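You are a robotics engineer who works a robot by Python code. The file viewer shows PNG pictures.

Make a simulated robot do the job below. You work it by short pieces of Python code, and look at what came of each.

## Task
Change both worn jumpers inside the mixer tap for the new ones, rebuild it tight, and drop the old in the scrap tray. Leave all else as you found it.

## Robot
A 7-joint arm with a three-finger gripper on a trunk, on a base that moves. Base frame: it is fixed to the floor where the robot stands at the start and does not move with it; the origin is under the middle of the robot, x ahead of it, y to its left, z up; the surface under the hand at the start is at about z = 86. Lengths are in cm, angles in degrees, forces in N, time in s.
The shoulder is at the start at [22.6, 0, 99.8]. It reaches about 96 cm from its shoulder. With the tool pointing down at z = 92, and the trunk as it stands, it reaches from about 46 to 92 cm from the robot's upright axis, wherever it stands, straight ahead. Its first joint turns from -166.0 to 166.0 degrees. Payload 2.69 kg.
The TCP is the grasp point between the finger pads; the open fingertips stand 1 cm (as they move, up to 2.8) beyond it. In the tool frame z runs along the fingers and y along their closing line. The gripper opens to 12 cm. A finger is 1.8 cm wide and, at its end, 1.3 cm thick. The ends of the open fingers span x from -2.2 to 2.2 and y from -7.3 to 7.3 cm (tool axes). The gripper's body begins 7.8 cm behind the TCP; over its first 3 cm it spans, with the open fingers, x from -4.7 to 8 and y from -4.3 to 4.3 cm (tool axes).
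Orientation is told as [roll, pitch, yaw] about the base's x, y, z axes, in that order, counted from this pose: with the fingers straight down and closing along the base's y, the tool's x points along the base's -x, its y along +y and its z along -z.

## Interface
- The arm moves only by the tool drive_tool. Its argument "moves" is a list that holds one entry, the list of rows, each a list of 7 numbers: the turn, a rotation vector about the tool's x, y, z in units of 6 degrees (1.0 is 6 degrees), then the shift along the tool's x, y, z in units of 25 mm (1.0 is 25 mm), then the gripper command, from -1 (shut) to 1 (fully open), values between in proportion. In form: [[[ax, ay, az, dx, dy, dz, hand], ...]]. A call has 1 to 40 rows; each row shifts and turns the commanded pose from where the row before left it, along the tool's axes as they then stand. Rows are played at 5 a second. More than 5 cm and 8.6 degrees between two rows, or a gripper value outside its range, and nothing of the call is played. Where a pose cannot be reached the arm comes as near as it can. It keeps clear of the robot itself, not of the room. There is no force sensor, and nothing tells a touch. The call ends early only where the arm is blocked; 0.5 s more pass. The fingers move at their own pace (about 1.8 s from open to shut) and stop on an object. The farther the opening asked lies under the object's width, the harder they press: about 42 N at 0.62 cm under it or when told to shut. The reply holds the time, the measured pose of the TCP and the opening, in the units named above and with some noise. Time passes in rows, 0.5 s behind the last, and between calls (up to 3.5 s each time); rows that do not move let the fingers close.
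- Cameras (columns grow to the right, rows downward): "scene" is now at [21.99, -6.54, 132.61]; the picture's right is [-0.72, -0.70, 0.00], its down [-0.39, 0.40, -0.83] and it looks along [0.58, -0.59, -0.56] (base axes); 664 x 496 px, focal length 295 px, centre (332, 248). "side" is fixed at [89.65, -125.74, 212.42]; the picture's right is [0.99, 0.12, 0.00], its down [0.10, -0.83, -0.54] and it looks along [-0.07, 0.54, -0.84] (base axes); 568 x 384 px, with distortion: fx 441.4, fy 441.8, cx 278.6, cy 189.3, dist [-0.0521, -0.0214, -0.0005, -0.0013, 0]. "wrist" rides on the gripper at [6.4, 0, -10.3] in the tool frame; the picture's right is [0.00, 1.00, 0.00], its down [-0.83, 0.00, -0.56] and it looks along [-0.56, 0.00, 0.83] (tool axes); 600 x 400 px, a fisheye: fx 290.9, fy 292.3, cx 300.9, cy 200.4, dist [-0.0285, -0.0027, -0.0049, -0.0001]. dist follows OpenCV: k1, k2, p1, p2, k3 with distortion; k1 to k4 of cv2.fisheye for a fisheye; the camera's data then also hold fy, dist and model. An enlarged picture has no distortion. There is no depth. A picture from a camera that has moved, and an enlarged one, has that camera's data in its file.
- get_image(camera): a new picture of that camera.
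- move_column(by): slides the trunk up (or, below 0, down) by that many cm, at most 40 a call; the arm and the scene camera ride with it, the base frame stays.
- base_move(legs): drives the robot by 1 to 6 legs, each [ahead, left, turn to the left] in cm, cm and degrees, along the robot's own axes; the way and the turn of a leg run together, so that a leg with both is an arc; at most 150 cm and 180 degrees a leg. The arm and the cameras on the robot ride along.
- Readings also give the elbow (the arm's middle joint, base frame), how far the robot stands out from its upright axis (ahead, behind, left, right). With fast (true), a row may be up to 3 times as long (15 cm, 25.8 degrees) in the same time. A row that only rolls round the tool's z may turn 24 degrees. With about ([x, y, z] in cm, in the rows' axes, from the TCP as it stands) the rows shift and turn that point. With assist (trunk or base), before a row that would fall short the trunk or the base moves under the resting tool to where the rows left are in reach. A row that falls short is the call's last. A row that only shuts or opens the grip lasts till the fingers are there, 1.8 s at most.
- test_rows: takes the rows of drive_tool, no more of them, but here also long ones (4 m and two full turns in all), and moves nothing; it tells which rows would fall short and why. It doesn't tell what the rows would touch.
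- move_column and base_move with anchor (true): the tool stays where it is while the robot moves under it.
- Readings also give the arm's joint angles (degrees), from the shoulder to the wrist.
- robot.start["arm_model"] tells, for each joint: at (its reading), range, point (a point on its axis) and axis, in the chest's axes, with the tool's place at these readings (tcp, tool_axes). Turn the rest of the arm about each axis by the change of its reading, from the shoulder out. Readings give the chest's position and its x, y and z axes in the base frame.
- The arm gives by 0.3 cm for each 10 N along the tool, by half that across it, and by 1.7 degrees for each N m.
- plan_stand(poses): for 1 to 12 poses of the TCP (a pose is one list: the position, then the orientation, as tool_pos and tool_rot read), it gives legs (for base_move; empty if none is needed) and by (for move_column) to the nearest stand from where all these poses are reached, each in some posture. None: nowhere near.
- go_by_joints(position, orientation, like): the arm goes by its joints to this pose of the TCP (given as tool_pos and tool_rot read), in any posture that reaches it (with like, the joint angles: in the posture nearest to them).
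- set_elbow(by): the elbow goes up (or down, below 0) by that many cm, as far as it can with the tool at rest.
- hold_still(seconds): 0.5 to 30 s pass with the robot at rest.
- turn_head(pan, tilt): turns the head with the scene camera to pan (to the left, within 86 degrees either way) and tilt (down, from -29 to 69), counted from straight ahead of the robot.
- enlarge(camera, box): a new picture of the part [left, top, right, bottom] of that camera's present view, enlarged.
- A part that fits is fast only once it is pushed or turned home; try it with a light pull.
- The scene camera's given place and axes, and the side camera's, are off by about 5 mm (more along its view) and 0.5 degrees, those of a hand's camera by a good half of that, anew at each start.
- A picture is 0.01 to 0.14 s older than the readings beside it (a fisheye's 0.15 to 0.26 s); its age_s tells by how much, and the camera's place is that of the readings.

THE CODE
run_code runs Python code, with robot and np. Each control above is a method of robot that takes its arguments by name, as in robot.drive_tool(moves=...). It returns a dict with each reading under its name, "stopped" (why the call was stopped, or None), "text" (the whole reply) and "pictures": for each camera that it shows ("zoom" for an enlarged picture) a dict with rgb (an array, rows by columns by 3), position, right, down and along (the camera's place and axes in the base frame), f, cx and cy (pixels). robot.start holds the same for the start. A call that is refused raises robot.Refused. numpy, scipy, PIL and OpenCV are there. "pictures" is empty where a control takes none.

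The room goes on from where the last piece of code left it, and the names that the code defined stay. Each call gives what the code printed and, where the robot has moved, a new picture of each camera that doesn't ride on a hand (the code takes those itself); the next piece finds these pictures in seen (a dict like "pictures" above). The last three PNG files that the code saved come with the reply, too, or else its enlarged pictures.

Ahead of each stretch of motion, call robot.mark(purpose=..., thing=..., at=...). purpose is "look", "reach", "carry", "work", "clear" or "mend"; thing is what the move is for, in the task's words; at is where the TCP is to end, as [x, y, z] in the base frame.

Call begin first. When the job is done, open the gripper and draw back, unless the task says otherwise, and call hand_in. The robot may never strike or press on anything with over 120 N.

Request:
begin()

```text
The code runs in /workdir/runs/start0.
time: 0.0
tool_pos: [56.47, -10.06, 100.0]
tool_rot: [0.1, 0.0, -0.1]
opening: 12.01
joint angles: [-48.7, 108.7, 61.1, 119.0, 58.8, 104.1, 100.8]
elbow: [46.94, 23.29, 112.8]
trunk travel left (down, up): [-57.5, 3.8]
robot x, y, heading: [0.05, -0.06, 0.1]
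stands out: [61.2, 30.6, 30.6, 30.6]
chest position: [12.6, 0.05, 99.72]
chest axes: [[1.0, 0.0, 0.0], [0.0, 1.0, 0.0], [0.0, 0.0, 1.0]]
head pan, tilt: [-45.7, 34.2]
at 0 s; pictures: scene, side
```

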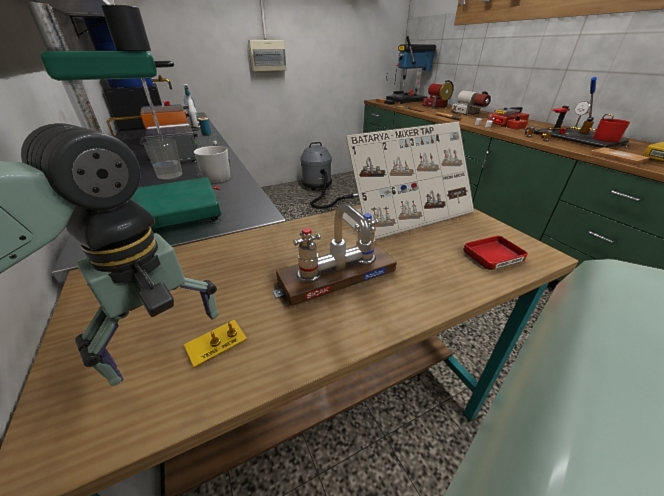

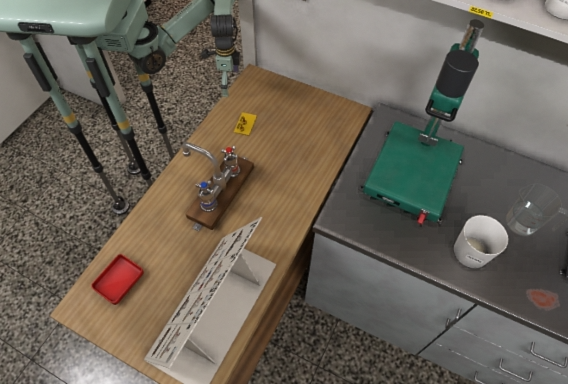

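```python
from PIL import Image
import json
print({k:v for k,v in robot.start.items() if k not in('pictures','text')})
def sv(r,name,cam=None):
    p=r['pictures']
    k=cam or list(p.keys())[0]
    Image.fromarray(p[k]['rgb']).save(name)
    return p[k]
z1=sv(robot.enlarge(camera='scene',box=[340,115,480,240]),'z1.png')
z2=sv(robot.enlarge(camera='scene',box=[265,195,405,310]),'z2.png')
z3=sv(robot.enlarge(camera='side',box=[170,130,270,240]),'z3.png')
print({k:v for k,v in z1.items() if k!='rgb'}, z1['rgb'].shape)
```

```text
{'stopped': None, 'time': 0.0, 'tool_pos': [56.47, -10.06, 100.0], 'tool_rot': [0.1, 0.0, -0.1], 'opening': 12.01, 'joint angles': [-48.7, 108.7, 61.1, 119.0, 58.8, 104.1, 100.8], 'elbow': [46.94, 23.29, 112.8], 'trunk travel left (down, up)': [-57.5, 3.8], 'robot x, y, heading': [0.05, -0.06, 0.1], 'stands out': [61.2, 30.6, 30.6, 30.6], 'chest position': [12.6, 0.05, 99.72], 'chest axes': [[1.0, 0.0, 0.0], [0.0, 1.0, 0.0], [0.0, 0.0, 1.0]], 'head pan, tilt': [-45.7, 34.2], 'arm_model': {'at': [-48.66, 108.68, 61.08, 119.04, 58.8, 104.15, 100.8], 'range': [[-164.0, 164.0], [-66.0, 124.0], [-147.0, 147.0], [2.0, 147.0], [-164.0, 164.0], [-115.0, 115.0], [-172.0, 172.0]], 'point': [[10.0, 0.0, 10.0], [10.0, 0.0, 0.0], [16.76, 7.68, 3.46], [34.48, 23.15, 13.15], [39.45, 13.19, 17.74], [43.89, -10.13, 23.74], [43.9, -10.13, 16.74]], 'axis': [[0.0, 0.0, -1.0], [0.7508, -0.6605, 0.0], [0.6257, 0.7112, 0.3203], [0.5483, -0.1089, -0.8292], [0.1814, -0.9524, 0.2451], [0.9823, 0.1871, 0.0002], [0.0003, -0.0006, -1.0]], 'slides': [False, False, False, False, False, False, False], 'tcp': [43.9, -10.14, 0.2], 'tool_axes': [[-1.0, 0.0002, -0.0003], [0.0002, 1.0, -0.0006], [0.0003, -0.0006, -1.0]]}}
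{'position': array([ 21.99,  -6.54, 132.61]), 'right': array([-0.7159, -0.6982,  0.    ]), 'down': array([-0.3922,  0.4021, -0.8273]), 'along': array([ 0.5777, -0.5922, -0.5617]), 'f': 1170.1, 'cx': 22.5, 'cy': 527.7, 'age_s': 0.023} (496, 664, 3)
at 0 s; pictures: z1.png, z2.png, z3.png
```

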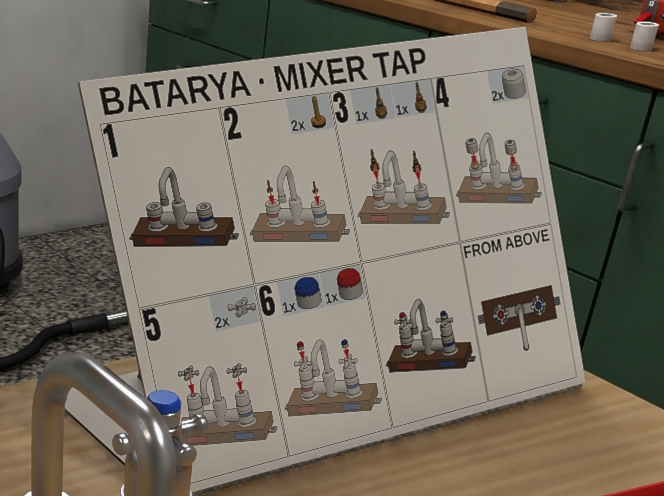

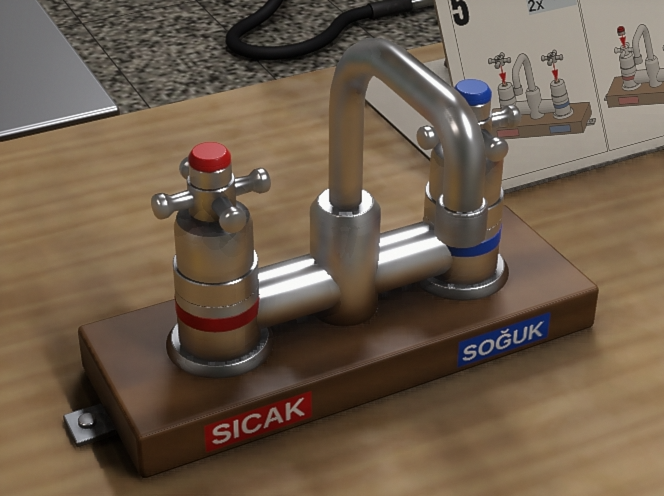

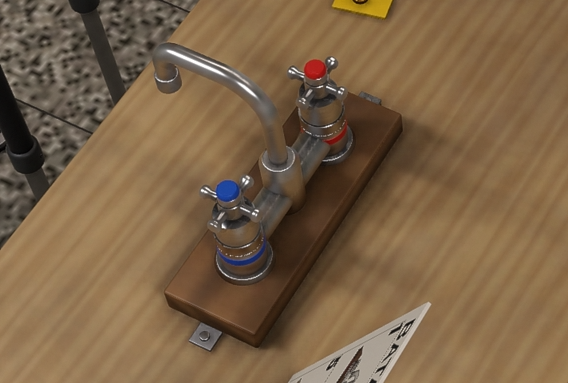

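```python
z1=sv(robot.enlarge(camera='scene',box=[355,135,420,185]),'z1.png')
z2=sv(robot.enlarge(camera='scene',box=[405,128,470,178]),'z2.png')
z3=sv(robot.enlarge(camera='scene',box=[365,178,435,232]),'z3.png')
```

```text
at 0 s; pictures: z1.png, z2.png, z3.png
```

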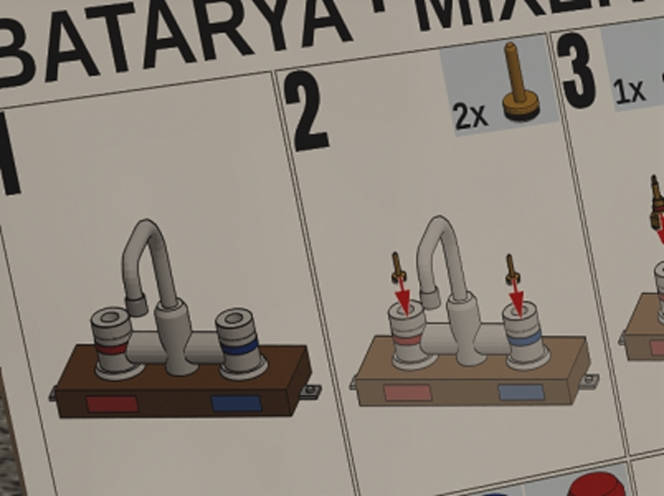

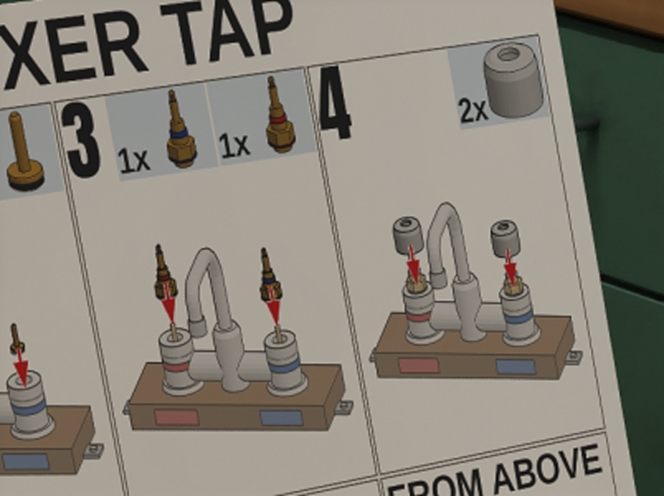

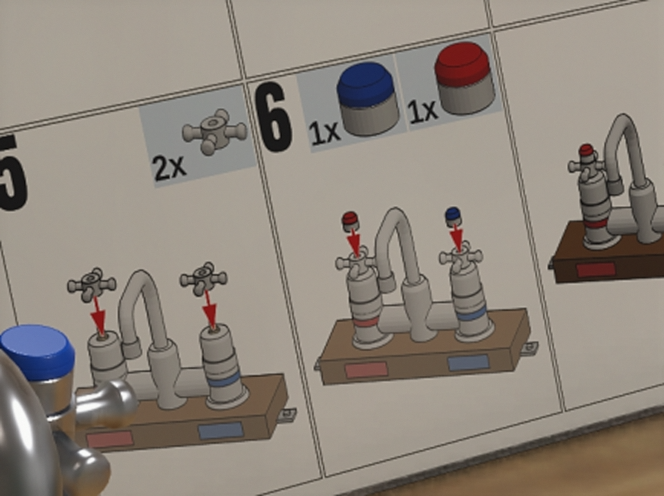

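```python
z1=sv(robot.enlarge(camera='scene',box=[412,168,480,220]),'z1.png')
z2=sv(robot.enlarge(camera='scene',box=[180,310,255,368]),'z2.png')
z3=sv(robot.enlarge(camera='scene',box=[455,220,535,280]),'z3.png')
```

```text
at 0 s; pictures: z1.png, z2.png, z3.png
```

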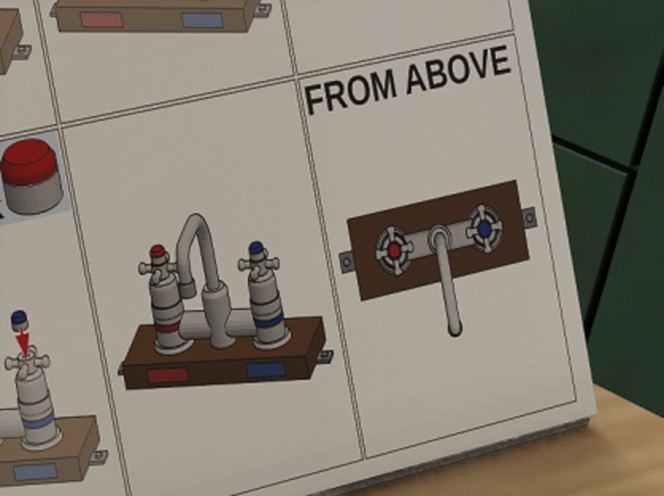

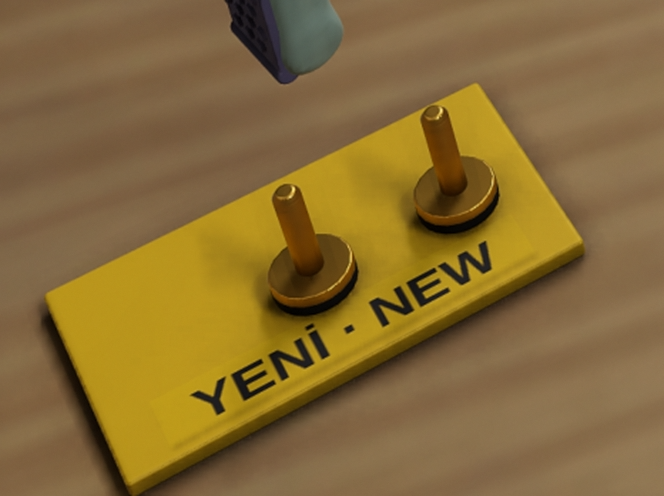

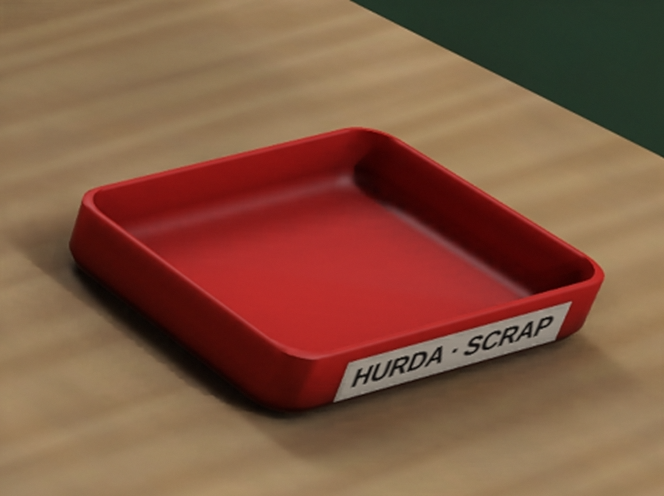

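```python
import cv2
from scipy.spatial.transform import Rotation as Rot
def ray(p,u,v):
    if 'dist' in p and p.get('dist') is not None:
        K=np.array([[p['f'],0,p['cx']],[0,p.get('fy',p['f']),p['cy']],[0,0,1.]])
        pt=np.array([[[u,v]]],float)
        if 'fish' in str(p.get('model','')):
            x,y=cv2.fisheye.undistortPoints(pt,K,np.array(p['dist'],float))[0,0]
        else:
            x,y=cv2.undistortPoints(pt,K,np.array(p['dist'],float))[0,0]
    else:
        x=(u-p['cx'])/p['f']; y=(v-p['cy'])/p.get('fy',p['f'])
    d=np.array(p['along'])+x*np.array(p['right'])+y*np.array(p['down'])
    return np.array(p['position'],float), d/np.linalg.norm(d)
def proj(p,P):
    P=np.atleast_2d(np.array(P,float))-np.array(p['position'])
    c=np.stack([P@np.array(p['right']),P@np.array(p['down']),P@np.array(p['along'])],1)
    K=np.array([[p['f'],0,p['cx']],[0,p.get('fy',p['f']),p['cy']],[0,0,1.]])
    if p.get('dist') is not None:
        if 'fish' in str(p.get('model','')):
            return cv2.fisheye.projectPoints(c.reshape(-1,1,3),np.zeros(3),np.zeros(3),K,np.array(p['dist'],float))[0].reshape(-1,2)
        return cv2.projectPoints(c,np.zeros(3),np.zeros(3),K,np.array(p['dist'],float))[0].reshape(-1,2)
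    return np.stack([K[0,0]*c[:,0]/c[:,2]+K[0,2],K[1,1]*c[:,1]/c[:,2]+K[1,2]],1)
def tri(*obs):
    A=np.zeros((3,3));b=np.zeros(3);R=[]
    for p,u,v in obs:
        o,d=ray(p,u,v);M=np.eye(3)-np.outer(d,d);A+=M;b+=M@o;R.append((o,M))
    X=np.linalg.solve(A,b)
    return X.round(2),[round(float(np.linalg.norm(M@(X-o))),2) for o,M in R]
def onz(p,u,v,z):
    o,d=ray(p,u,v);return (o+d*(z-o[2])/d[2]).round(2)
def meta(p): return {k:v for k,v in p.items() if k!='rgb'}
sH=sv(robot.enlarge(camera='scene',box=[275,222,345,286]),'z1.png')
sC=sv(robot.enlarge(camera='scene',box=[330,200,400,268]),'z2.png')
dT=sv(robot.enlarge(camera='side',box=[175,138,265,218]),'z3.png')
for p in (sH,sC,dT): print(meta(p))
print(meta(robot.start['pictures']['side']))
```

```text
{'position': array([ 21.99,  -6.54, 132.61]), 'right': array([-0.7159, -0.6982,  0.    ]), 'down': array([-0.3922,  0.4021, -0.8273]), 'along': array([ 0.5777, -0.5922, -0.5617]), 'f': 2285.3, 'cx': 502.5, 'cy': 201.5, 'age_s': 0.023}
{'position': array([ 21.99,  -6.54, 132.61]), 'right': array([-0.7159, -0.6982,  0.    ]), 'down': array([-0.3922,  0.4021, -0.8273]), 'along': array([ 0.5777, -0.5922, -0.5617]), 'f': 2150.9, 'cx': 91.3, 'cy': 350.1, 'age_s': 0.023}
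{'position': array([  89.65, -125.74,  212.42]), 'right': array([0.9922, 0.1245, 0.    ]), 'down': array([ 0.1045, -0.8329, -0.5434]), 'along': array([-0.0677,  0.5392, -0.8395]), 'f': 2109.7, 'cx': 564.7, 'cy': 245.5, 'age_s': 0.022}
{'position': array([  89.65, -125.74,  212.42]), 'right': array([0.9922, 0.1245, 0.    ]), 'down': array([ 0.1045, -0.8329, -0.5434]), 'along': array([-0.0677,  0.5392, -0.8395]), 'f': 441.4, 'cx': 278.6, 'cy': 189.3, 'fy': 441.8, 'dist': array([-0.0521, -0.0214, -0.0005, -0.0013,  0.    ]), 'model': 'radial', 'age_s': 0.022}
at 0 s; pictures: z1.png, z2.png, z3.png
```

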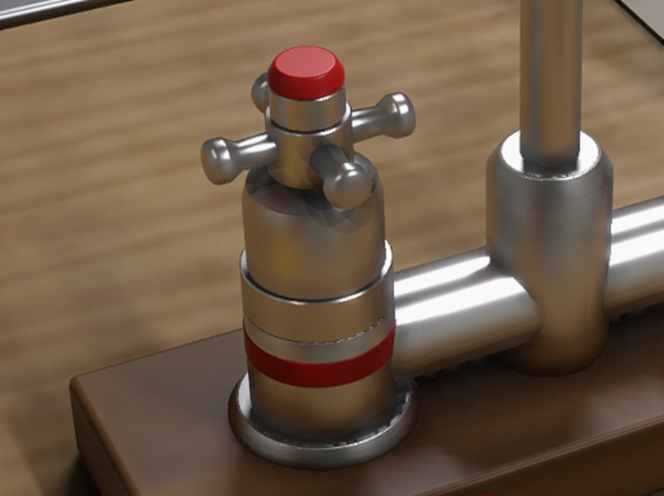

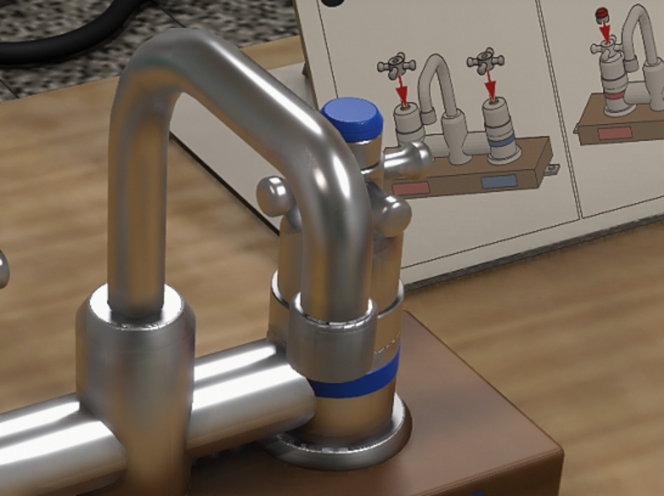

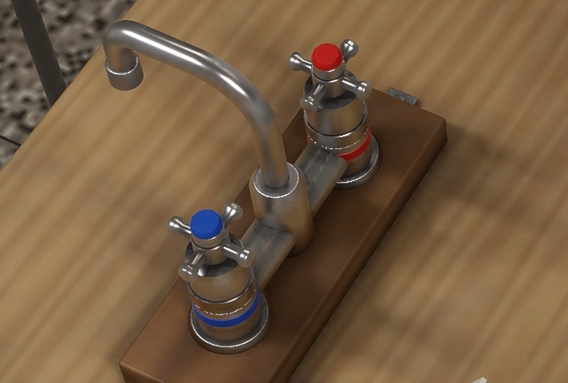

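```python
print('red top',tri((sH,306,61),(dT,327,54)))
print('blue top',tri((sC,350,109),(dT,206,220)))
print('knobs red', tri((sH,219,161),(dT,350,48)),tri((sH,398,115),(dT,308,103)),tri((sH,348,184),(dT,297,62)),tri((sH,265,92),(dT,360,89)))
print('knobs blue',tri((sC,273,196),(dT,233,212)),tri((sC,415,160),(dT,187,273)),tri((sC,393,216),(dT,176,226)))
print('spout base top',tri((sH,550,155),(dT,276,180)))
print('spout tip',tri((sC,332,360),(dT,124,78)))
sJ=sv(robot.enlarge(camera='scene',box=[180,310,255,368]),'z0.png')
dJ=sv(robot.enlarge(camera='side',box=[220,105,275,145]),'z1.png')
sT=sv(robot.enlarge(camera='scene',box=[455,220,535,280]),'z0.png')
dR=sv(robot.enlarge(camera='side',box=[80,245,160,315]),'z2.png')
dA=sv(robot.enlarge(camera='side',box=[30,40,400,384]),'z3.png')
```

```text
red top (array([ 63.02, -41.01, 101.  ]), [0.02, 0.02])
blue top (array([ 57.94, -55.09, 101.06]), [0.08, 0.08])
knobs red (array([ 63.89, -38.46,  98.56]), [0.01, 0.01]) (array([ 61.99, -43.43,  98.63]), [0.06, 0.06]) (array([ 60.53, -40.12,  98.58]), [0.0, 0.0]) (array([ 65.37, -41.69,  98.64]), [0.25, 0.25])
knobs blue (array([ 58.85, -52.66,  98.56]), [0.1, 0.1]) (array([ 56.98, -57.61,  98.6 ]), [0.15, 0.15]) (array([ 55.39, -54.24,  98.6 ]), [0.05, 0.05])
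spout base top (array([ 60.41, -48.04,  95.86]), [0.07, 0.07])
spout tip (array([ 49.95, -44.37, 100.63]), [0.08, 0.08])
at 0 s; pictures: z0.png, z2.png, z3.png
```

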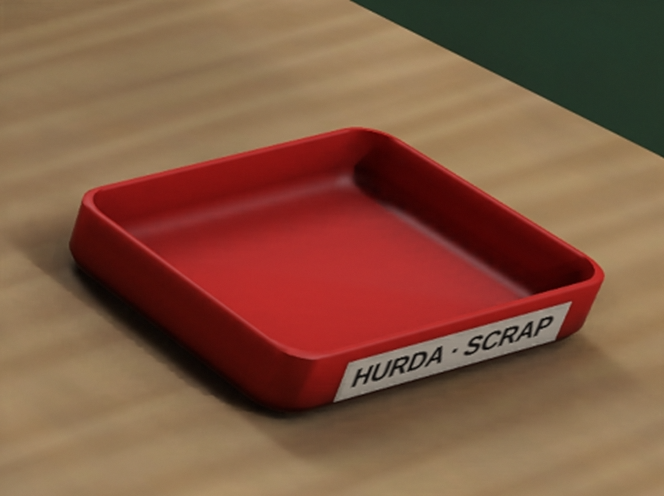

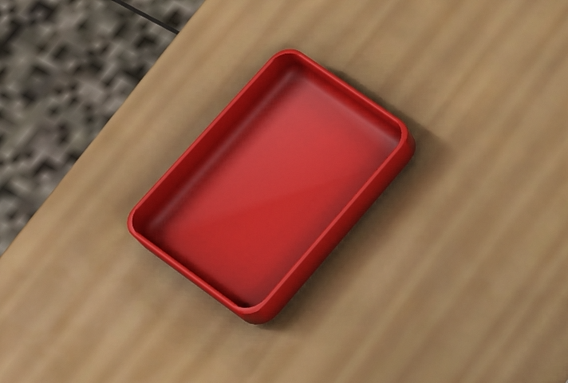

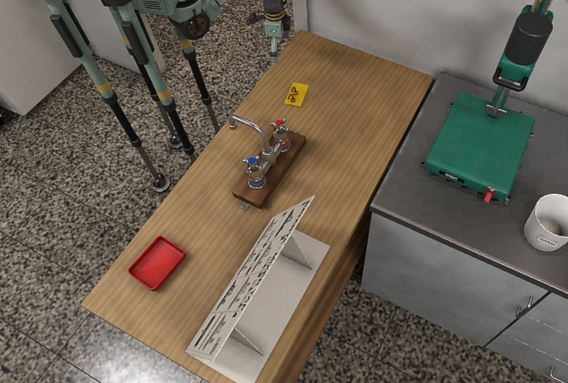

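View /workdir/runs/start0/z1.png

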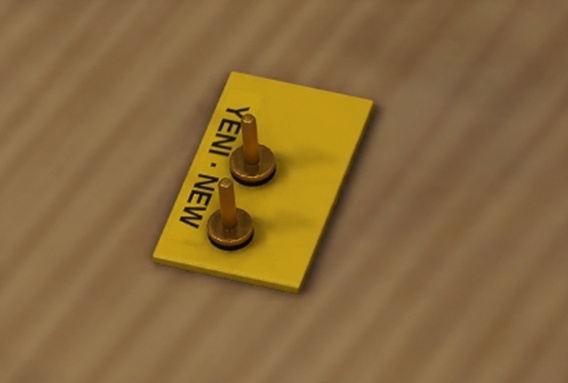

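```python
r=robot.get_image(camera='wrist'); w0=sv(r,'w.png'); print(meta(w0))
g1=sv(robot.enlarge(camera='scene',box=[50,220,240,400]),'z2.png')
g2=sv(robot.enlarge(camera='side',box=[195,20,265,105]),'z3.png')
```

```text
{'position': array([ 50.26, -10.28, 110.29]), 'right': array([-0.0045,  1.    , -0.0021]), 'down': array([0.8306, 0.0048, 0.5569]), 'along': array([ 5.569e-01,  7.000e-04, -8.306e-01]), 'f': 290.9, 'cx': 300.9, 'cy': 200.4, 'fy': 292.3, 'dist': array([-0.0285, -0.0027, -0.0049, -0.0001]), 'model': 'fisheye', 'age_s': 0.161}
at 0 s; pictures: w.png, z2.png, z3.png
```

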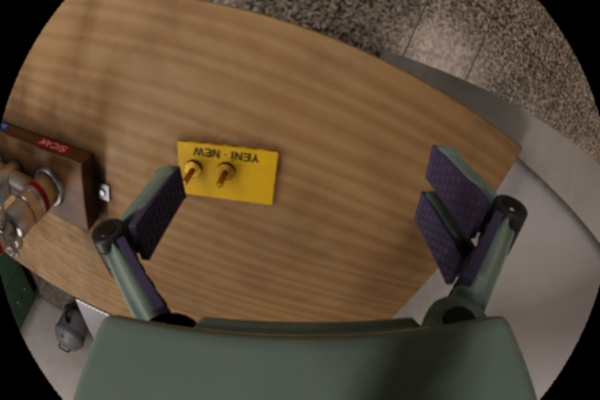

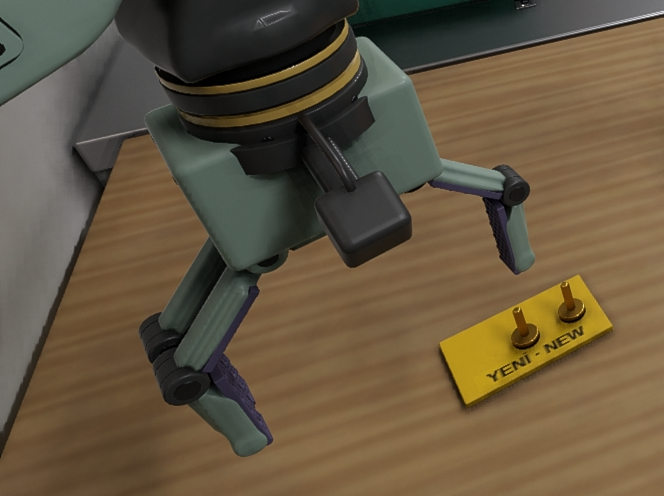

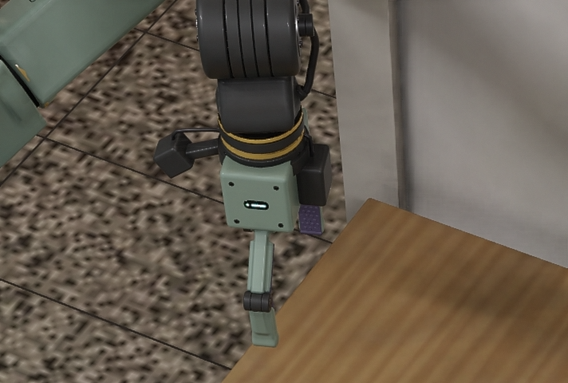

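```python
print('J1 tip',tri((sJ,286,191),(dJ,249,118)),'J2 tip',tri((sJ,435,112),(dJ,225,182)))
print('J1 disc top',tri((sJ,312,266),(dJ,252,160)),'J2',tri((sJ,456,186),(dJ,230,226)))
print('card',tri((sJ,47,297),(dJ,374,100)),tri((sJ,478,84),(dJ,299,289)),tri((sJ,584,242),(dJ,153,257)),tri((sJ,131,487),(dJ,232,72)))
print('tray',tri((sT,88,195),(dR,410,130)),tri((sT,358,129),(dR,255,315)),tri((sT,600,272),(dR,130,222)),tri((sT,305,356),(dR,289,51)))
s0=robot.start['pictures']['scene'];d0=robot.start['pictures']['side']
print('table corners',tri((s0,579,262),(d0,51,316)))
for uv in [(251,66),(372,108),(51,316),(150,190),(310,230)]: print(onz(d0,*uv,86))
print('chart',tri((s0,347,135),(d0,262,218)),tri((s0,458,122),(d0,172,360)))
print('wrist J1',proj(w0,tri((sJ,286,191),(dJ,249,118))[0]),proj(w0,tri((sJ,435,112),(dJ,225,182))[0]))
wz=sv(robot.enlarge(camera='wrist',box=[380,130,540,290]),'z1.png')
wz2=sv(robot.enlarge(camera='wrist',box=[140,130,290,230]),'z2.png')
print(meta(wz2))
print(proj(wz2,tri((sJ,286,191),(dJ,249,118))[0]),proj(wz2,tri((sJ,435,112),(dJ,225,182))[0]))
```

```text
J1 tip (array([ 62.92, -16.92,  89.53]), [0.09, 0.09]) J2 tip (array([ 62.57, -20.28,  89.56]), [0.08, 0.08])
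J1 disc top (array([ 62.88, -16.92,  87.09]), [0.09, 0.09]) J2 (array([ 62.6 , -20.31,  87.05]), [0.06, 0.06])
card (array([ 67.01, -12.58,  86.34]), [0.14, 0.14]) (array([ 65.64, -22.5 ,  86.32]), [0.05, 0.05]) (array([ 59.73, -21.69,  86.38]), [0.08, 0.08]) (array([ 61.12, -11.8 ,  86.34]), [0.13, 0.13])
tray (array([ 42.73, -79.69,  88.67]), [0.03, 0.03]) (array([ 37.75, -90.85,  88.43]), [0.3, 0.3]) (array([ 29.23, -86.78,  88.65]), [0.18, 0.18]) (array([ 34.38, -75.83,  88.55]), [0.0, 0.0])
table corners (array([ 18.83, -96.63,  85.86]), [0.01, 0.01])
[60.37 14.93 86.  ]
[110.86  -2.64  86.  ]
[ 18.89 -96.67  86.  ]
[ 35.85 -50.31  86.  ]
[ 91.44 -58.77  86.  ]
chart (array([ 78.56, -70.74, 112.5 ]), [0.17, 0.17]) (array([  64.12, -108.38,  112.65]), [0.01, 0.01])
wrist J1 [[223.33433161 187.77537057]] [[186.85294298 184.74355653]]
{'position': array([ 50.26, -10.28, 110.29]), 'right': array([-0.0045,  1.    , -0.0021]), 'down': array([0.8306, 0.0048, 0.5569]), 'along': array([ 5.569e-01,  7.000e-04, -8.306e-01]), 'f': 994.6, 'cx': 637.4, 'cy': 381.7, 'age_s': 0.161}
[[364.95337258 337.56882996]] [[223.64297947 325.17125896]]
at 0 s; pictures: z1.png, z2.png
```

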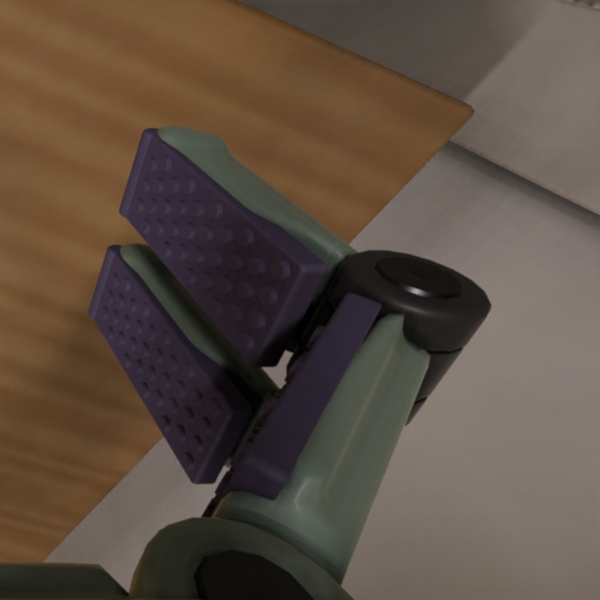

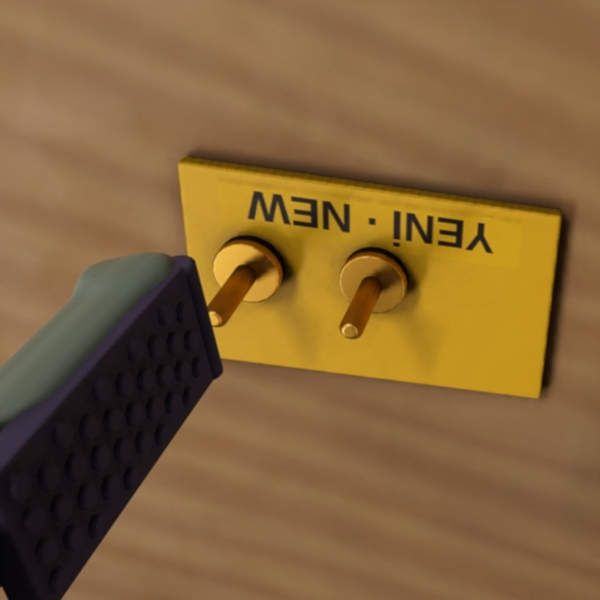

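```python
poses=[[63,-41,96,0,0,-20],[57.9,-55.1,96,0,0,-20],[57.9,-55.1,112,0,0,-20],[62.9,-16.9,91,0,0,-20],[36,-83.3,94,0,0,-40],[57.9,-55.1,96,0,0,150]]
print(robot.plan_stand(poses=poses)['text'])
print(robot.plan_stand(poses=poses[:4])['text'])
sS=sv(robot.enlarge(camera='scene',box=[325,195,385,255]),'z1.png')
dS=sv(robot.enlarge(camera='side',box=[170,130,270,240]),'z2.png')
sB=sv(robot.enlarge(camera='scene',box=[265,195,405,310]),'z0.png')
print('board',tri((sB,79,331),(dS,402,113)),tri((sB,597,286),(dS,165,294)),tri((sB,504,208),(dS,255,334)))
# spout top: ray of the top of the bend on the spout's plane
n=np.array([0.9407,-0.3393,0]);t=np.array([0.3393,0.9407,0])
def nt(P): P=np.array(P,float);return np.array([P@n,P@t,P[2]]).round(2)
def W(a,b,z): return a*n+b*t+np.array([0,0,z])
for nm,P in dict(hot=[63.02,-41.01,101],cold=[57.94,-55.09,101],sp=[60.41,-48.04,95.9],tip=[49.95,-44.37,100.6],J1=[62.9,-16.92,89.5],J2=[62.58,-20.3,89.5],tray=[36,-83.3,88.6],e1=[60.37,14.93,86],e2=[18.85,-96.65,86],c1=[78.56,-70.74,112.5],c2=[64.12,-108.38,112.6],back=[91.44,-58.77,86]).items(): print(nm,nt(P))
def ont(p,u,v,tt):
    o,d=ray(p,u,v);return o+d*(tt-o@t)/(d@t)
for uv in [(375,39),(352,70),(375,55),(450,105),(462,130),(346,150),(463,240)]: print(uv,nt(ont(sB,*uv,-24.7)))
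for uv in [(79,331),(141,441),(597,286),(504,208)]: print(nt(onz(sB,*uv,88.8)))
```

```text
legs: [[0.0, -30.0, 0.0]]
by: 0.0
legs: [[15.0, -15.0, 0.0]]
by: 0.0
board (array([ 69.7 , -36.41,  88.71]), [0.1, 0.1]) (array([ 51.34, -59.66,  88.87]), [0.13, 0.13]) (array([ 60.38, -62.66,  88.69]), [0.07, 0.07])
hot [ 73.2 -17.2 101. ]
cold [ 73.2  -32.16 101.  ]
sp [ 73.13 -24.69  95.9 ]
tip [ 62.04 -24.79 100.6 ]
J1 [64.91  5.43 89.5 ]
J2 [65.76  2.14 89.5 ]
tray [ 62.13 -66.15  88.6 ]
e1 [51.72 34.53 86.  ]
e2 [ 50.53 -84.52  86.  ]
c1 [ 97.9  -39.89 112.5 ]
c2 [ 97.09 -80.2  112.6 ]
back [105.96 -24.26  86.  ]
(375, 39) [ 70.53 -24.7  106.53]
(352, 70) [ 72.81 -24.7  103.87]
(375, 55) [ 70.49 -24.7  105.72]
(450, 105) [ 63.68 -24.7  106.39]
(462, 130) [ 62.61 -24.7  105.71]
(346, 150) [ 73.34 -24.7   99.01]
(463, 240) [ 61.89 -24.7  100.48]
[ 77.71 -10.64  88.8 ]
[ 68.05 -10.85  88.8 ]
[ 68.7  -38.67  88.8 ]
[ 77.96 -38.31  88.8 ]
at 0 s; pictures: scene, side, z1.png, z2.png, z0.png
```

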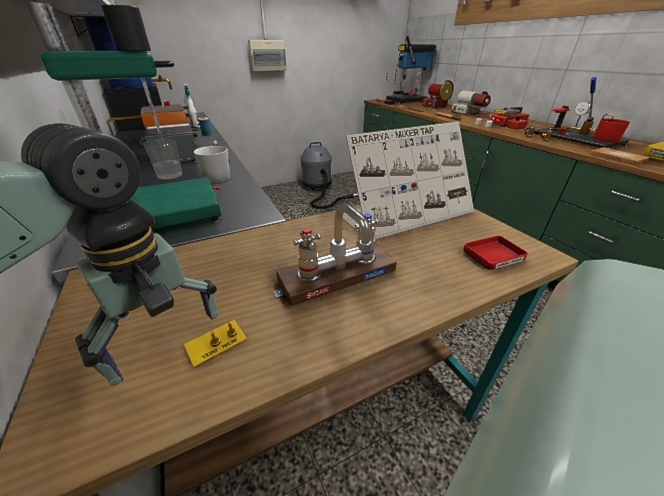

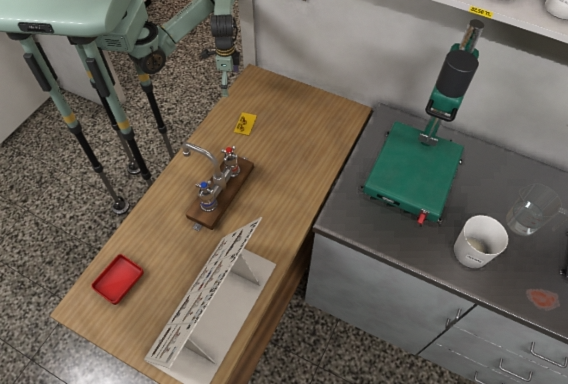

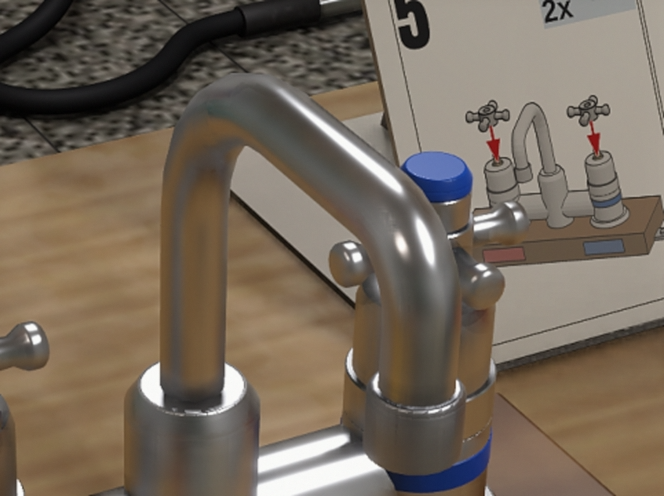

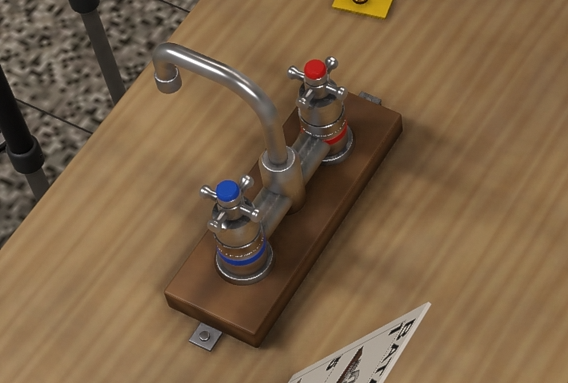

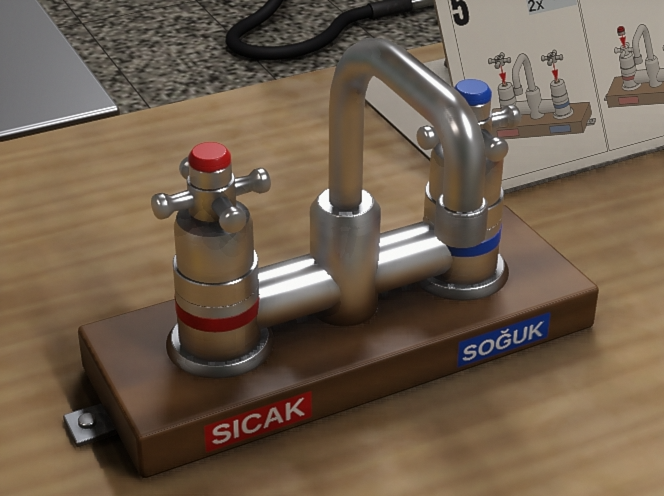

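```python
AM=robot.start['arm_model']
q0=np.array(AM['at']);AP=np.array(AM['point']);AX=np.array(AM['axis']);RG=np.array(AM['range'])
T0=np.array(AM['tcp']);RT0=np.array(AM['tool_axes']).T
R0=np.diag([-1.,1,-1])
def Rrpy(r,p,y): return Rot.from_euler('xyz',[r,p,y],degrees=True).as_matrix()@R0
def fk(q):
    R=np.eye(3);o=np.zeros(3);pts=[]
    for i in range(7):
        pts.append(R@AP[i]+o)
        Ri=Rot.from_rotvec(AX[i]/np.linalg.norm(AX[i])*np.radians(q[i]-q0[i])).as_matrix()
        o=o+R@(AP[i]-Ri@AP[i]);R=R@Ri
    return R@T0+o,R@RT0,pts
from scipy.optimize import least_squares
def ik(P,R,base,qi,zc=99.75):
    bx,by,h=base;Rb=Rot.from_euler('z',h,degrees=True).as_matrix()
    c=np.array([bx,by,0])+Rb@np.array([12.6,0,zc])
    Pl=Rb.T@(np.array(P)-c);Rl=Rb.T@R
    def f(q):
        p,r,_=fk(q)
        return np.r_[p-Pl,Rot.from_matrix(r@Rl.T).as_rotvec()*30,(q-qi)*0.002]
    s=least_squares(f,np.clip(qi,RG[:,0]+.1,RG[:,1]-.1),bounds=(RG[:,0],RG[:,1]))
    return s.x.round(0),round(float(np.linalg.norm(s.fun[:6])),2),(Rb@fk(s.x)[2][3]+c).round(0)
for bn,bt in [(0,-25),(3,-27),(6,-27)]:
    b=W(bn,bt,0);base=(b[0],b[1],-20)
    print('stand',bn,bt,b)
    for nm,P in dict(hot=W(73.2,-17.2,96),hotup=W(73.2,-17.2,112),cold=W(73.2,-32.2,96),coldup=W(73.2,-32.2,112),J=W(65,5.4,91),tray=W(62,-66,94),pk=W(57,-12,90)).items():
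        q,e,el=ik(P,Rrpy(0,0,-20),base,q0);print(' ',nm,q,e,nt(el))
```

```text
stand 0 -25 [ -8.4825 -23.5175   0.    ]
  hot [-57. 103.  73.  92.  76. 106. 140.] 0.0 [ 44.86   2.36 109.  ]
  hotup [-52. 120.  71.  72.  64. 115. 149.] 0.0 [ 43.74  -3.36 119.  ]
  cold [-41. 105.  75.  93.  74. 104. 124.] 0.0 [ 50.74  -5.09 110.  ]
  coldup [-35. 120.  71.  72.  64. 115. 132.] 0.0 [ 49.61 -10.81 119.  ]
  J [-83.  97.  75.  94.  82. 104. 167.] 0.0 [ 30.44   9.92 105.  ]
  tray [  4. 107.  83.  80.  75. 100.  93.] 0.0 [ 56.74 -30.56 111.  ]
  pk [-82.  92.  68. 125.  75. 107. 134.] 0.0 [ 30.44   9.92 102.  ]
stand 3 -27 [ -6.339  -26.4168   0.    ]
  hot [-62. 102.  71.  98.  75. 107. 140.] 0.0 [ 44.86   2.36 108.  ]
  hotup [-58. 120.  68.  78.  62. 115. 148.] 0.0 [ 44.68  -3.02 119.  ]
  cold [-46. 104.  73. 100.  72. 104. 122.] 0.0 [ 51.68  -4.75 110.  ]
  coldup [-41. 120.  67.  80.  62. 115. 129.] 0.0 [ 51.15  -9.19 119.  ]
  J [-88.  96.  74.  97.  82. 105. 169.] 0.0 [ 29.84   8.64 105.  ]
  tray [ -0. 108.  81.  89.  72.  98.  88.] 0.0 [ 59.9  -30.49 111.  ]
  pk [-88.  89.  66. 129.  75. 109. 137.] 0.0 [ 29.84   8.64 101.  ]
stand 6 -27 [ -3.5169 -27.4347   0.    ]
  hot [-66. 100.  68. 104.  74. 108. 137.] 0.0 [ 46.4    3.98 107.  ]
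  hotup [-63. 119.  64.  85.  60. 115. 145.] 0.0 [ 45.28  -1.74 119.  ]
  cold [-49. 104.  71. 106.  71. 104. 118.] 0.0 [ 54.16  -2.79 110.  ]
  coldup [-45. 119.  63.  86.  59. 115. 125.] 0.0 [ 52.7   -7.57 119.  ]
  J [-92.  95.  72. 102.  81. 106. 169.] 0.0 [ 30.78   8.98 104.  ]
  tray [ -1. 109.  81.  94.  71.  97.  84.] 0.0 [ 63.06 -30.41 112.  ]
  pk [-91.  87.  63. 133.  73. 111. 135.] 0.0 [30.78  8.98 99.  ]
at 0 s; pictures: none, as the robot has not moved
```

```python
robot.mark(purpose='reach',thing='mixer tap',at=[56.5,-10.1,100.0])
r=robot.base_move(legs=[[-2.3,-25.1,-20]],anchor=True);print(r['text'])
r=robot.turn_head(pan=0,tilt=40);print(r['text'])
```

```text
time: 5.7
tool_pos: [56.42, -10.07, 100.03]
tool_rot: [-0.1, 0.2, 0.1]
opening: 12.01
joint angles: [-95.6, 99.3, 62.3, 97.3, 76.0, 115.8, 152.9]
elbow: [26.39, 1.31, 107.04]
trunk travel left (down, up): [-57.4, 3.9]
robot x, y, heading: [-6.43, -24.58, -19.7]
stands out: [59.4, 30.6, 43.1, 30.6]
chest position: [5.16, -28.59, 99.76]
chest axes: [[0.941, -0.3384, -0.0001], [0.3384, 0.941, -0.0002], [0.0002, 0.0002, 1.0]]
head pan, tilt: [-45.7, 34.2]
time: 7.2
tool_pos: [56.41, -10.09, 100.04]
tool_rot: [-0.1, 0.2, 0.1]
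opening: 12.01
joint angles: [-95.6, 99.2, 62.3, 97.3, 76.0, 115.8, 152.9]
elbow: [26.39, 1.31, 107.04]
trunk travel left (down, up): [-57.4, 3.9]
robot x, y, heading: [-6.43, -24.59, -19.7]
stands out: [59.4, 30.6, 43.1, 30.6]
chest position: [5.15, -28.61, 99.76]
chest axes: [[0.941, -0.3384, 0.0], [0.3384, 0.941, 0.0], [0.0, 0.0, 1.0]]
head pan, tilt: [-0.1, 40.0]
at 7 s; pictures: scene, side
```

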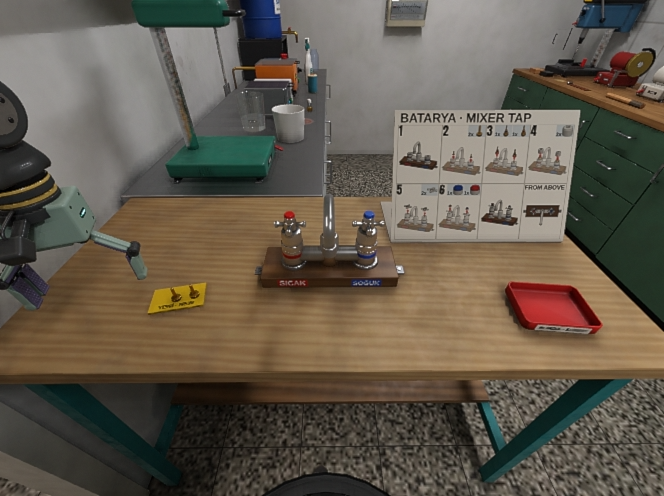

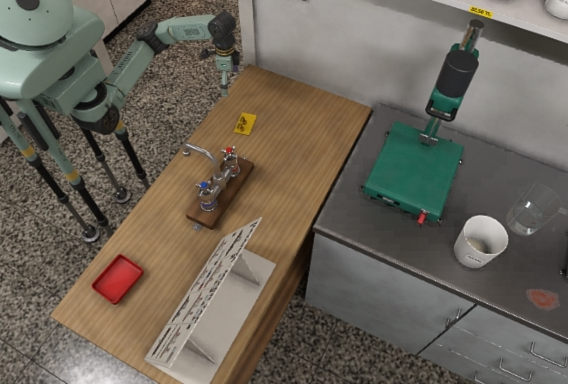

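```python
BH=[262,203,322,273];BC=[337,203,397,273]
refH=sv(robot.enlarge(camera='scene',box=BH),'z1.png')
refC=sv(robot.enlarge(camera='scene',box=BC),'z2.png')
ch=sv(robot.enlarge(camera='scene',box=[435,120,580,235]),'z3.png')
print(meta(refH));print(meta(refC))
print(proj(refH,[63.02,-41.01,101]),proj(refC,[57.94,-55.09,101.06]))
```

```text
{'position': array([ 16.3 , -32.65, 131.61]), 'right': array([-0.3393, -0.9407,  0.    ]), 'down': array([-0.6051,  0.2182, -0.7657]), 'along': array([ 0.7203, -0.2598, -0.6432]), 'f': 2089.4, 'cx': 615.4, 'cy': 318.9, 'age_s': 0.031}
{'position': array([ 16.3 , -32.65, 131.61]), 'right': array([-0.3393, -0.9407,  0.    ]), 'down': array([-0.6051,  0.2182, -0.7657]), 'along': array([ 0.7203, -0.2598, -0.6432]), 'f': 2089.4, 'cx': 84.0, 'cy': 318.9, 'age_s': 0.031}
[[314.75163564  68.36683509]] [[346.93530172  66.51920153]]
at 7 s; pictures: z1.png, z2.png, z3.png
```

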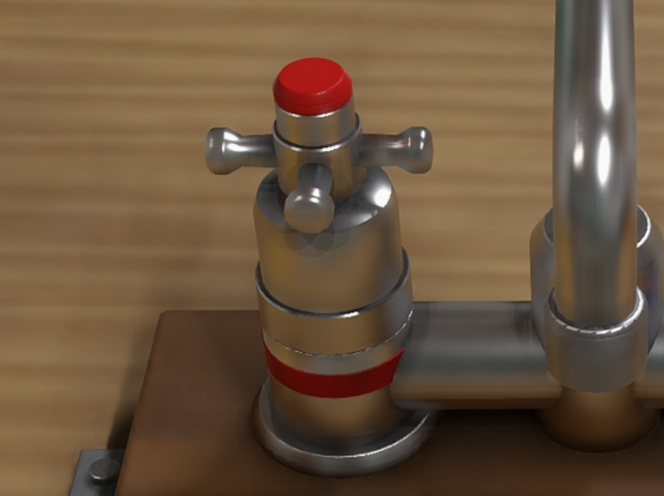

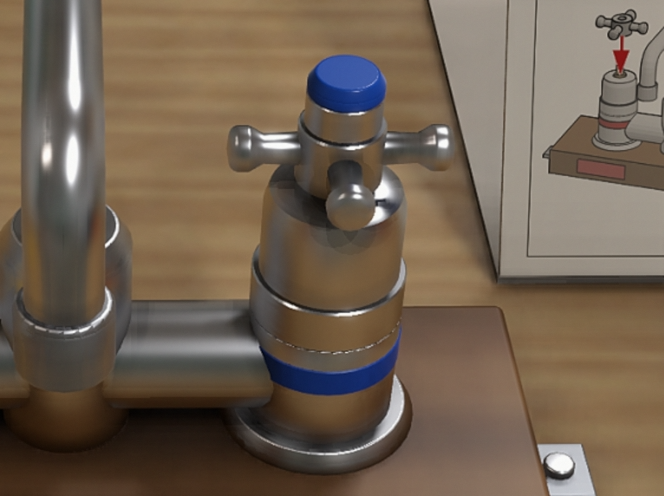

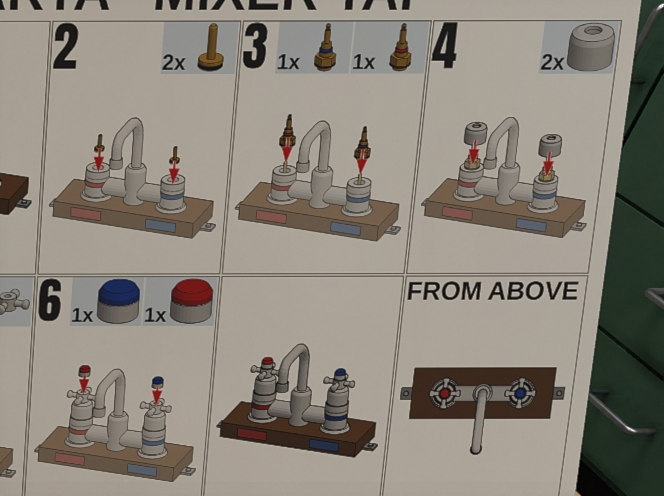

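```python
S=dict(p=np.array([56.44,-10.08,100.02]),yaw=0.0,op=12.0,last=None)
Y0=-19.8
def g_of(op): return float(np.clip(op/6-1,-1,1))
def mkrows(seq,p=None,yaw=None):
    p=S['p'].copy() if p is None else p; yaw=S['yaw'] if yaw is None else yaw
    rows=[]
    for P,Y,op in seq:
        R=Rrpy(0,0,yaw);d=R.T@(np.array(P)-p)
        rows.append([0,0,-(Y-yaw)/6,*(d/2.5).tolist(),g_of(op)]);p=np.array(P,float);yaw=Y
    return rows
def plan(keys,v=4.0,vend=0.6,rad=2.5,acc=1.3,v0=0.0):
    # keys: (pos,yaw,opening); rounded polyline, eased; yaw counts as length
    KY=v/8.0
    pts=[np.r_[S['p'],S['yaw']*KY,S['op']]]+[np.r_[k[0],k[1]*KY,k[2]] for k in keys]
    def L(a,b): return max(np.linalg.norm(b[:3]-a[:3]),abs(b[3]-a[3]),1e-9)
    dense=[pts[0]]
    for i in range(1,len(pts)-1):
        a,b,c=pts[i-1:i+2]
        ri=rad[i-1] if isinstance(rad,(list,tuple)) else rad
        r1=min(ri,L(a,b)*(0.5 if i>1 else 0.9));r2=min(ri,L(b,c)*(0.5 if i<len(pts)-2 else 0.9))
        A=b+(a-b)*r1/L(a,b);C=b+(c-b)*r2/L(b,c)
        for s in np.linspace(0,1,13): dense.append((1-s)**2*A+2*s*(1-s)*b+s*s*C)
    dense.append(pts[-1]);dense=np.array(dense)
    s=np.r_[0,np.cumsum([L(dense[i],dense[i+1]) for i in range(len(dense)-1)])];T=s[-1]
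    x=0;ts=[0];xs=[0];tt=0
    while x<T:
        vv=min(v,np.sqrt(max(v0,0.35)**2+2*acc*x),np.sqrt(vend**2*0.5+1.4*acc*(T-x)))
        x+=vv*0.02;tt+=0.02;ts.append(tt);xs.append(min(x,T))
    N=max(1,int(np.ceil(tt)))
    seq=[]
    for k in range(1,N+1):
        xx=np.interp(tt*k/N,ts,xs) if k<N else T
        q=np.array([np.interp(xx,s,dense[:,j]) for j in range(5)])
        seq.append((q[:3],q[3]/KY,q[4]))
    return seq
def rep(r):
    tp=np.array(r['tool_pos']);e=tp-S['p']
    print('t',r['time'],'cmd',nt(S['p']),round(S['yaw'],1),'err(n,t,z)',nt(e),'rot',r['tool_rot'],'open',r['opening'],'q',r['joint angles'],'STOP:'+str(r['stopped']) if r['stopped'] else '')
def play(seq,quiet=False):
    for i in range(0,len(seq),40):
        part=seq[i:i+40]
        r=robot.drive_tool(moves=[mkrows(part)])
        S['p']=np.array(part[-1][0],float);S['yaw']=float(part[-1][1]);S['op']=float(part[-1][2]);S['last']=r
        if not quiet or r['stopped']: rep(r)
        if r['stopped']:
            print(r['text']);raise RuntimeError('stopped')
    return r
def test(seq):
    print(len(seq),'rows;',robot.test_rows(moves=[mkrows(seq[:40])])['text'])
def mark(p,th,at): robot.mark(purpose=p,thing=th,at=[round(float(x),2) for x in at])
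def Z(P,z): return np.array([P[0],P[1],z],float)
HOT=np.array([63.0,-41.0,0]);COLD=np.array([57.92,-55.08,0])
seq=plan([(Z(S['p']+0.35*(Z(HOT,100)-S['p']),107),-7,7),(Z(HOT,107),Y0,4.0)],rad=8)
test(seq)
for s in seq: print(nt(s[0]),round(s[1],1),round(s[2],1))
```

```text
12 rows; every row is in reach
[ 56.91   9.03 100.5 ] -0.5 11.7
[ 57.82   7.56 101.59] -1.6 10.9
[ 59.26   5.25 103.28] -3.3 9.7
[ 61.04   2.36 104.95] -5.4 8.4
[ 62.94  -0.69 106.15] -7.7 7.2
[ 64.9   -3.85 106.82] -10.0 6.4
[ 66.89  -7.06 107.  ] -12.4 5.7
[ 68.88 -10.27 107.  ] -14.7 5.2
[ 70.6  -13.05 107.  ] -16.8 4.7
[ 71.9  -15.13 107.  ] -18.3 4.4
[ 72.75 -16.51 107.  ] -19.3 4.1
[ 73.18 -17.19 107.  ] -19.8 4.0
at 7 s; pictures: scene, side
```

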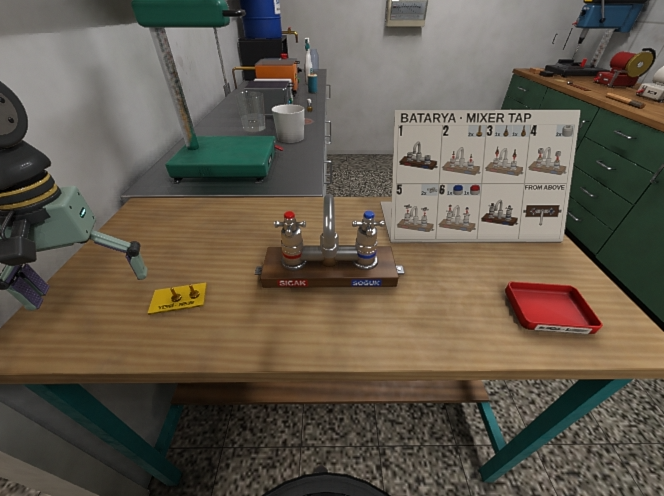

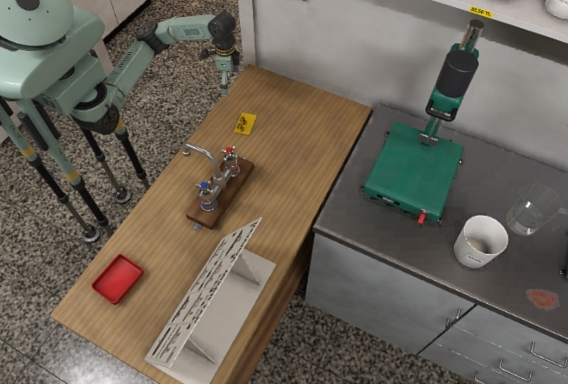

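```python
mark('reach','red button',Z(HOT,107))
r=play(seq)
def wr(name=None):
    p=robot.get_image(camera='wrist')['pictures']['wrist']
    if name: Image.fromarray(p['rgb']).save(name)
    return p
def zoom(cam,box,name=None):
    p=robot.enlarge(camera=cam,box=[int(round(b)) for b in box])['pictures']['zoom']
    if name: Image.fromarray(p['rgb']).save(name)
    return p
w1=wr('w.png');print(meta(w1))
a1=zoom('scene',[240,130,345,240],'z1.png')
b1=zoom('side',[185,90,285,180],'z2.png')
```

```text
t 10.3 cmd [ 73.18 -17.19 107.  ] -19.8 err(n,t,z) [ 0.15  0.06 -0.15] rot [0.0, 0.0, -19.8] open 4.0 q [-57.9, 117.1, 71.3, 84.4, 63.2, 109.1, 144.3] 
{'position': array([ 57.  , -38.98, 117.27]), 'right': array([3.341e-01, 9.426e-01, 2.000e-04]), 'down': array([ 0.7831, -0.2776,  0.5566]), 'along': array([ 0.5247, -0.1859, -0.8308]), 'f': 290.9, 'cx': 300.9, 'cy': 200.4, 'fy': 292.3, 'dist': array([-0.0285, -0.0027, -0.0049, -0.0001]), 'model': 'fisheye', 'age_s': 0.163}
at 10 s; pictures: scene, side, w.png, z1.png, z2.png
```

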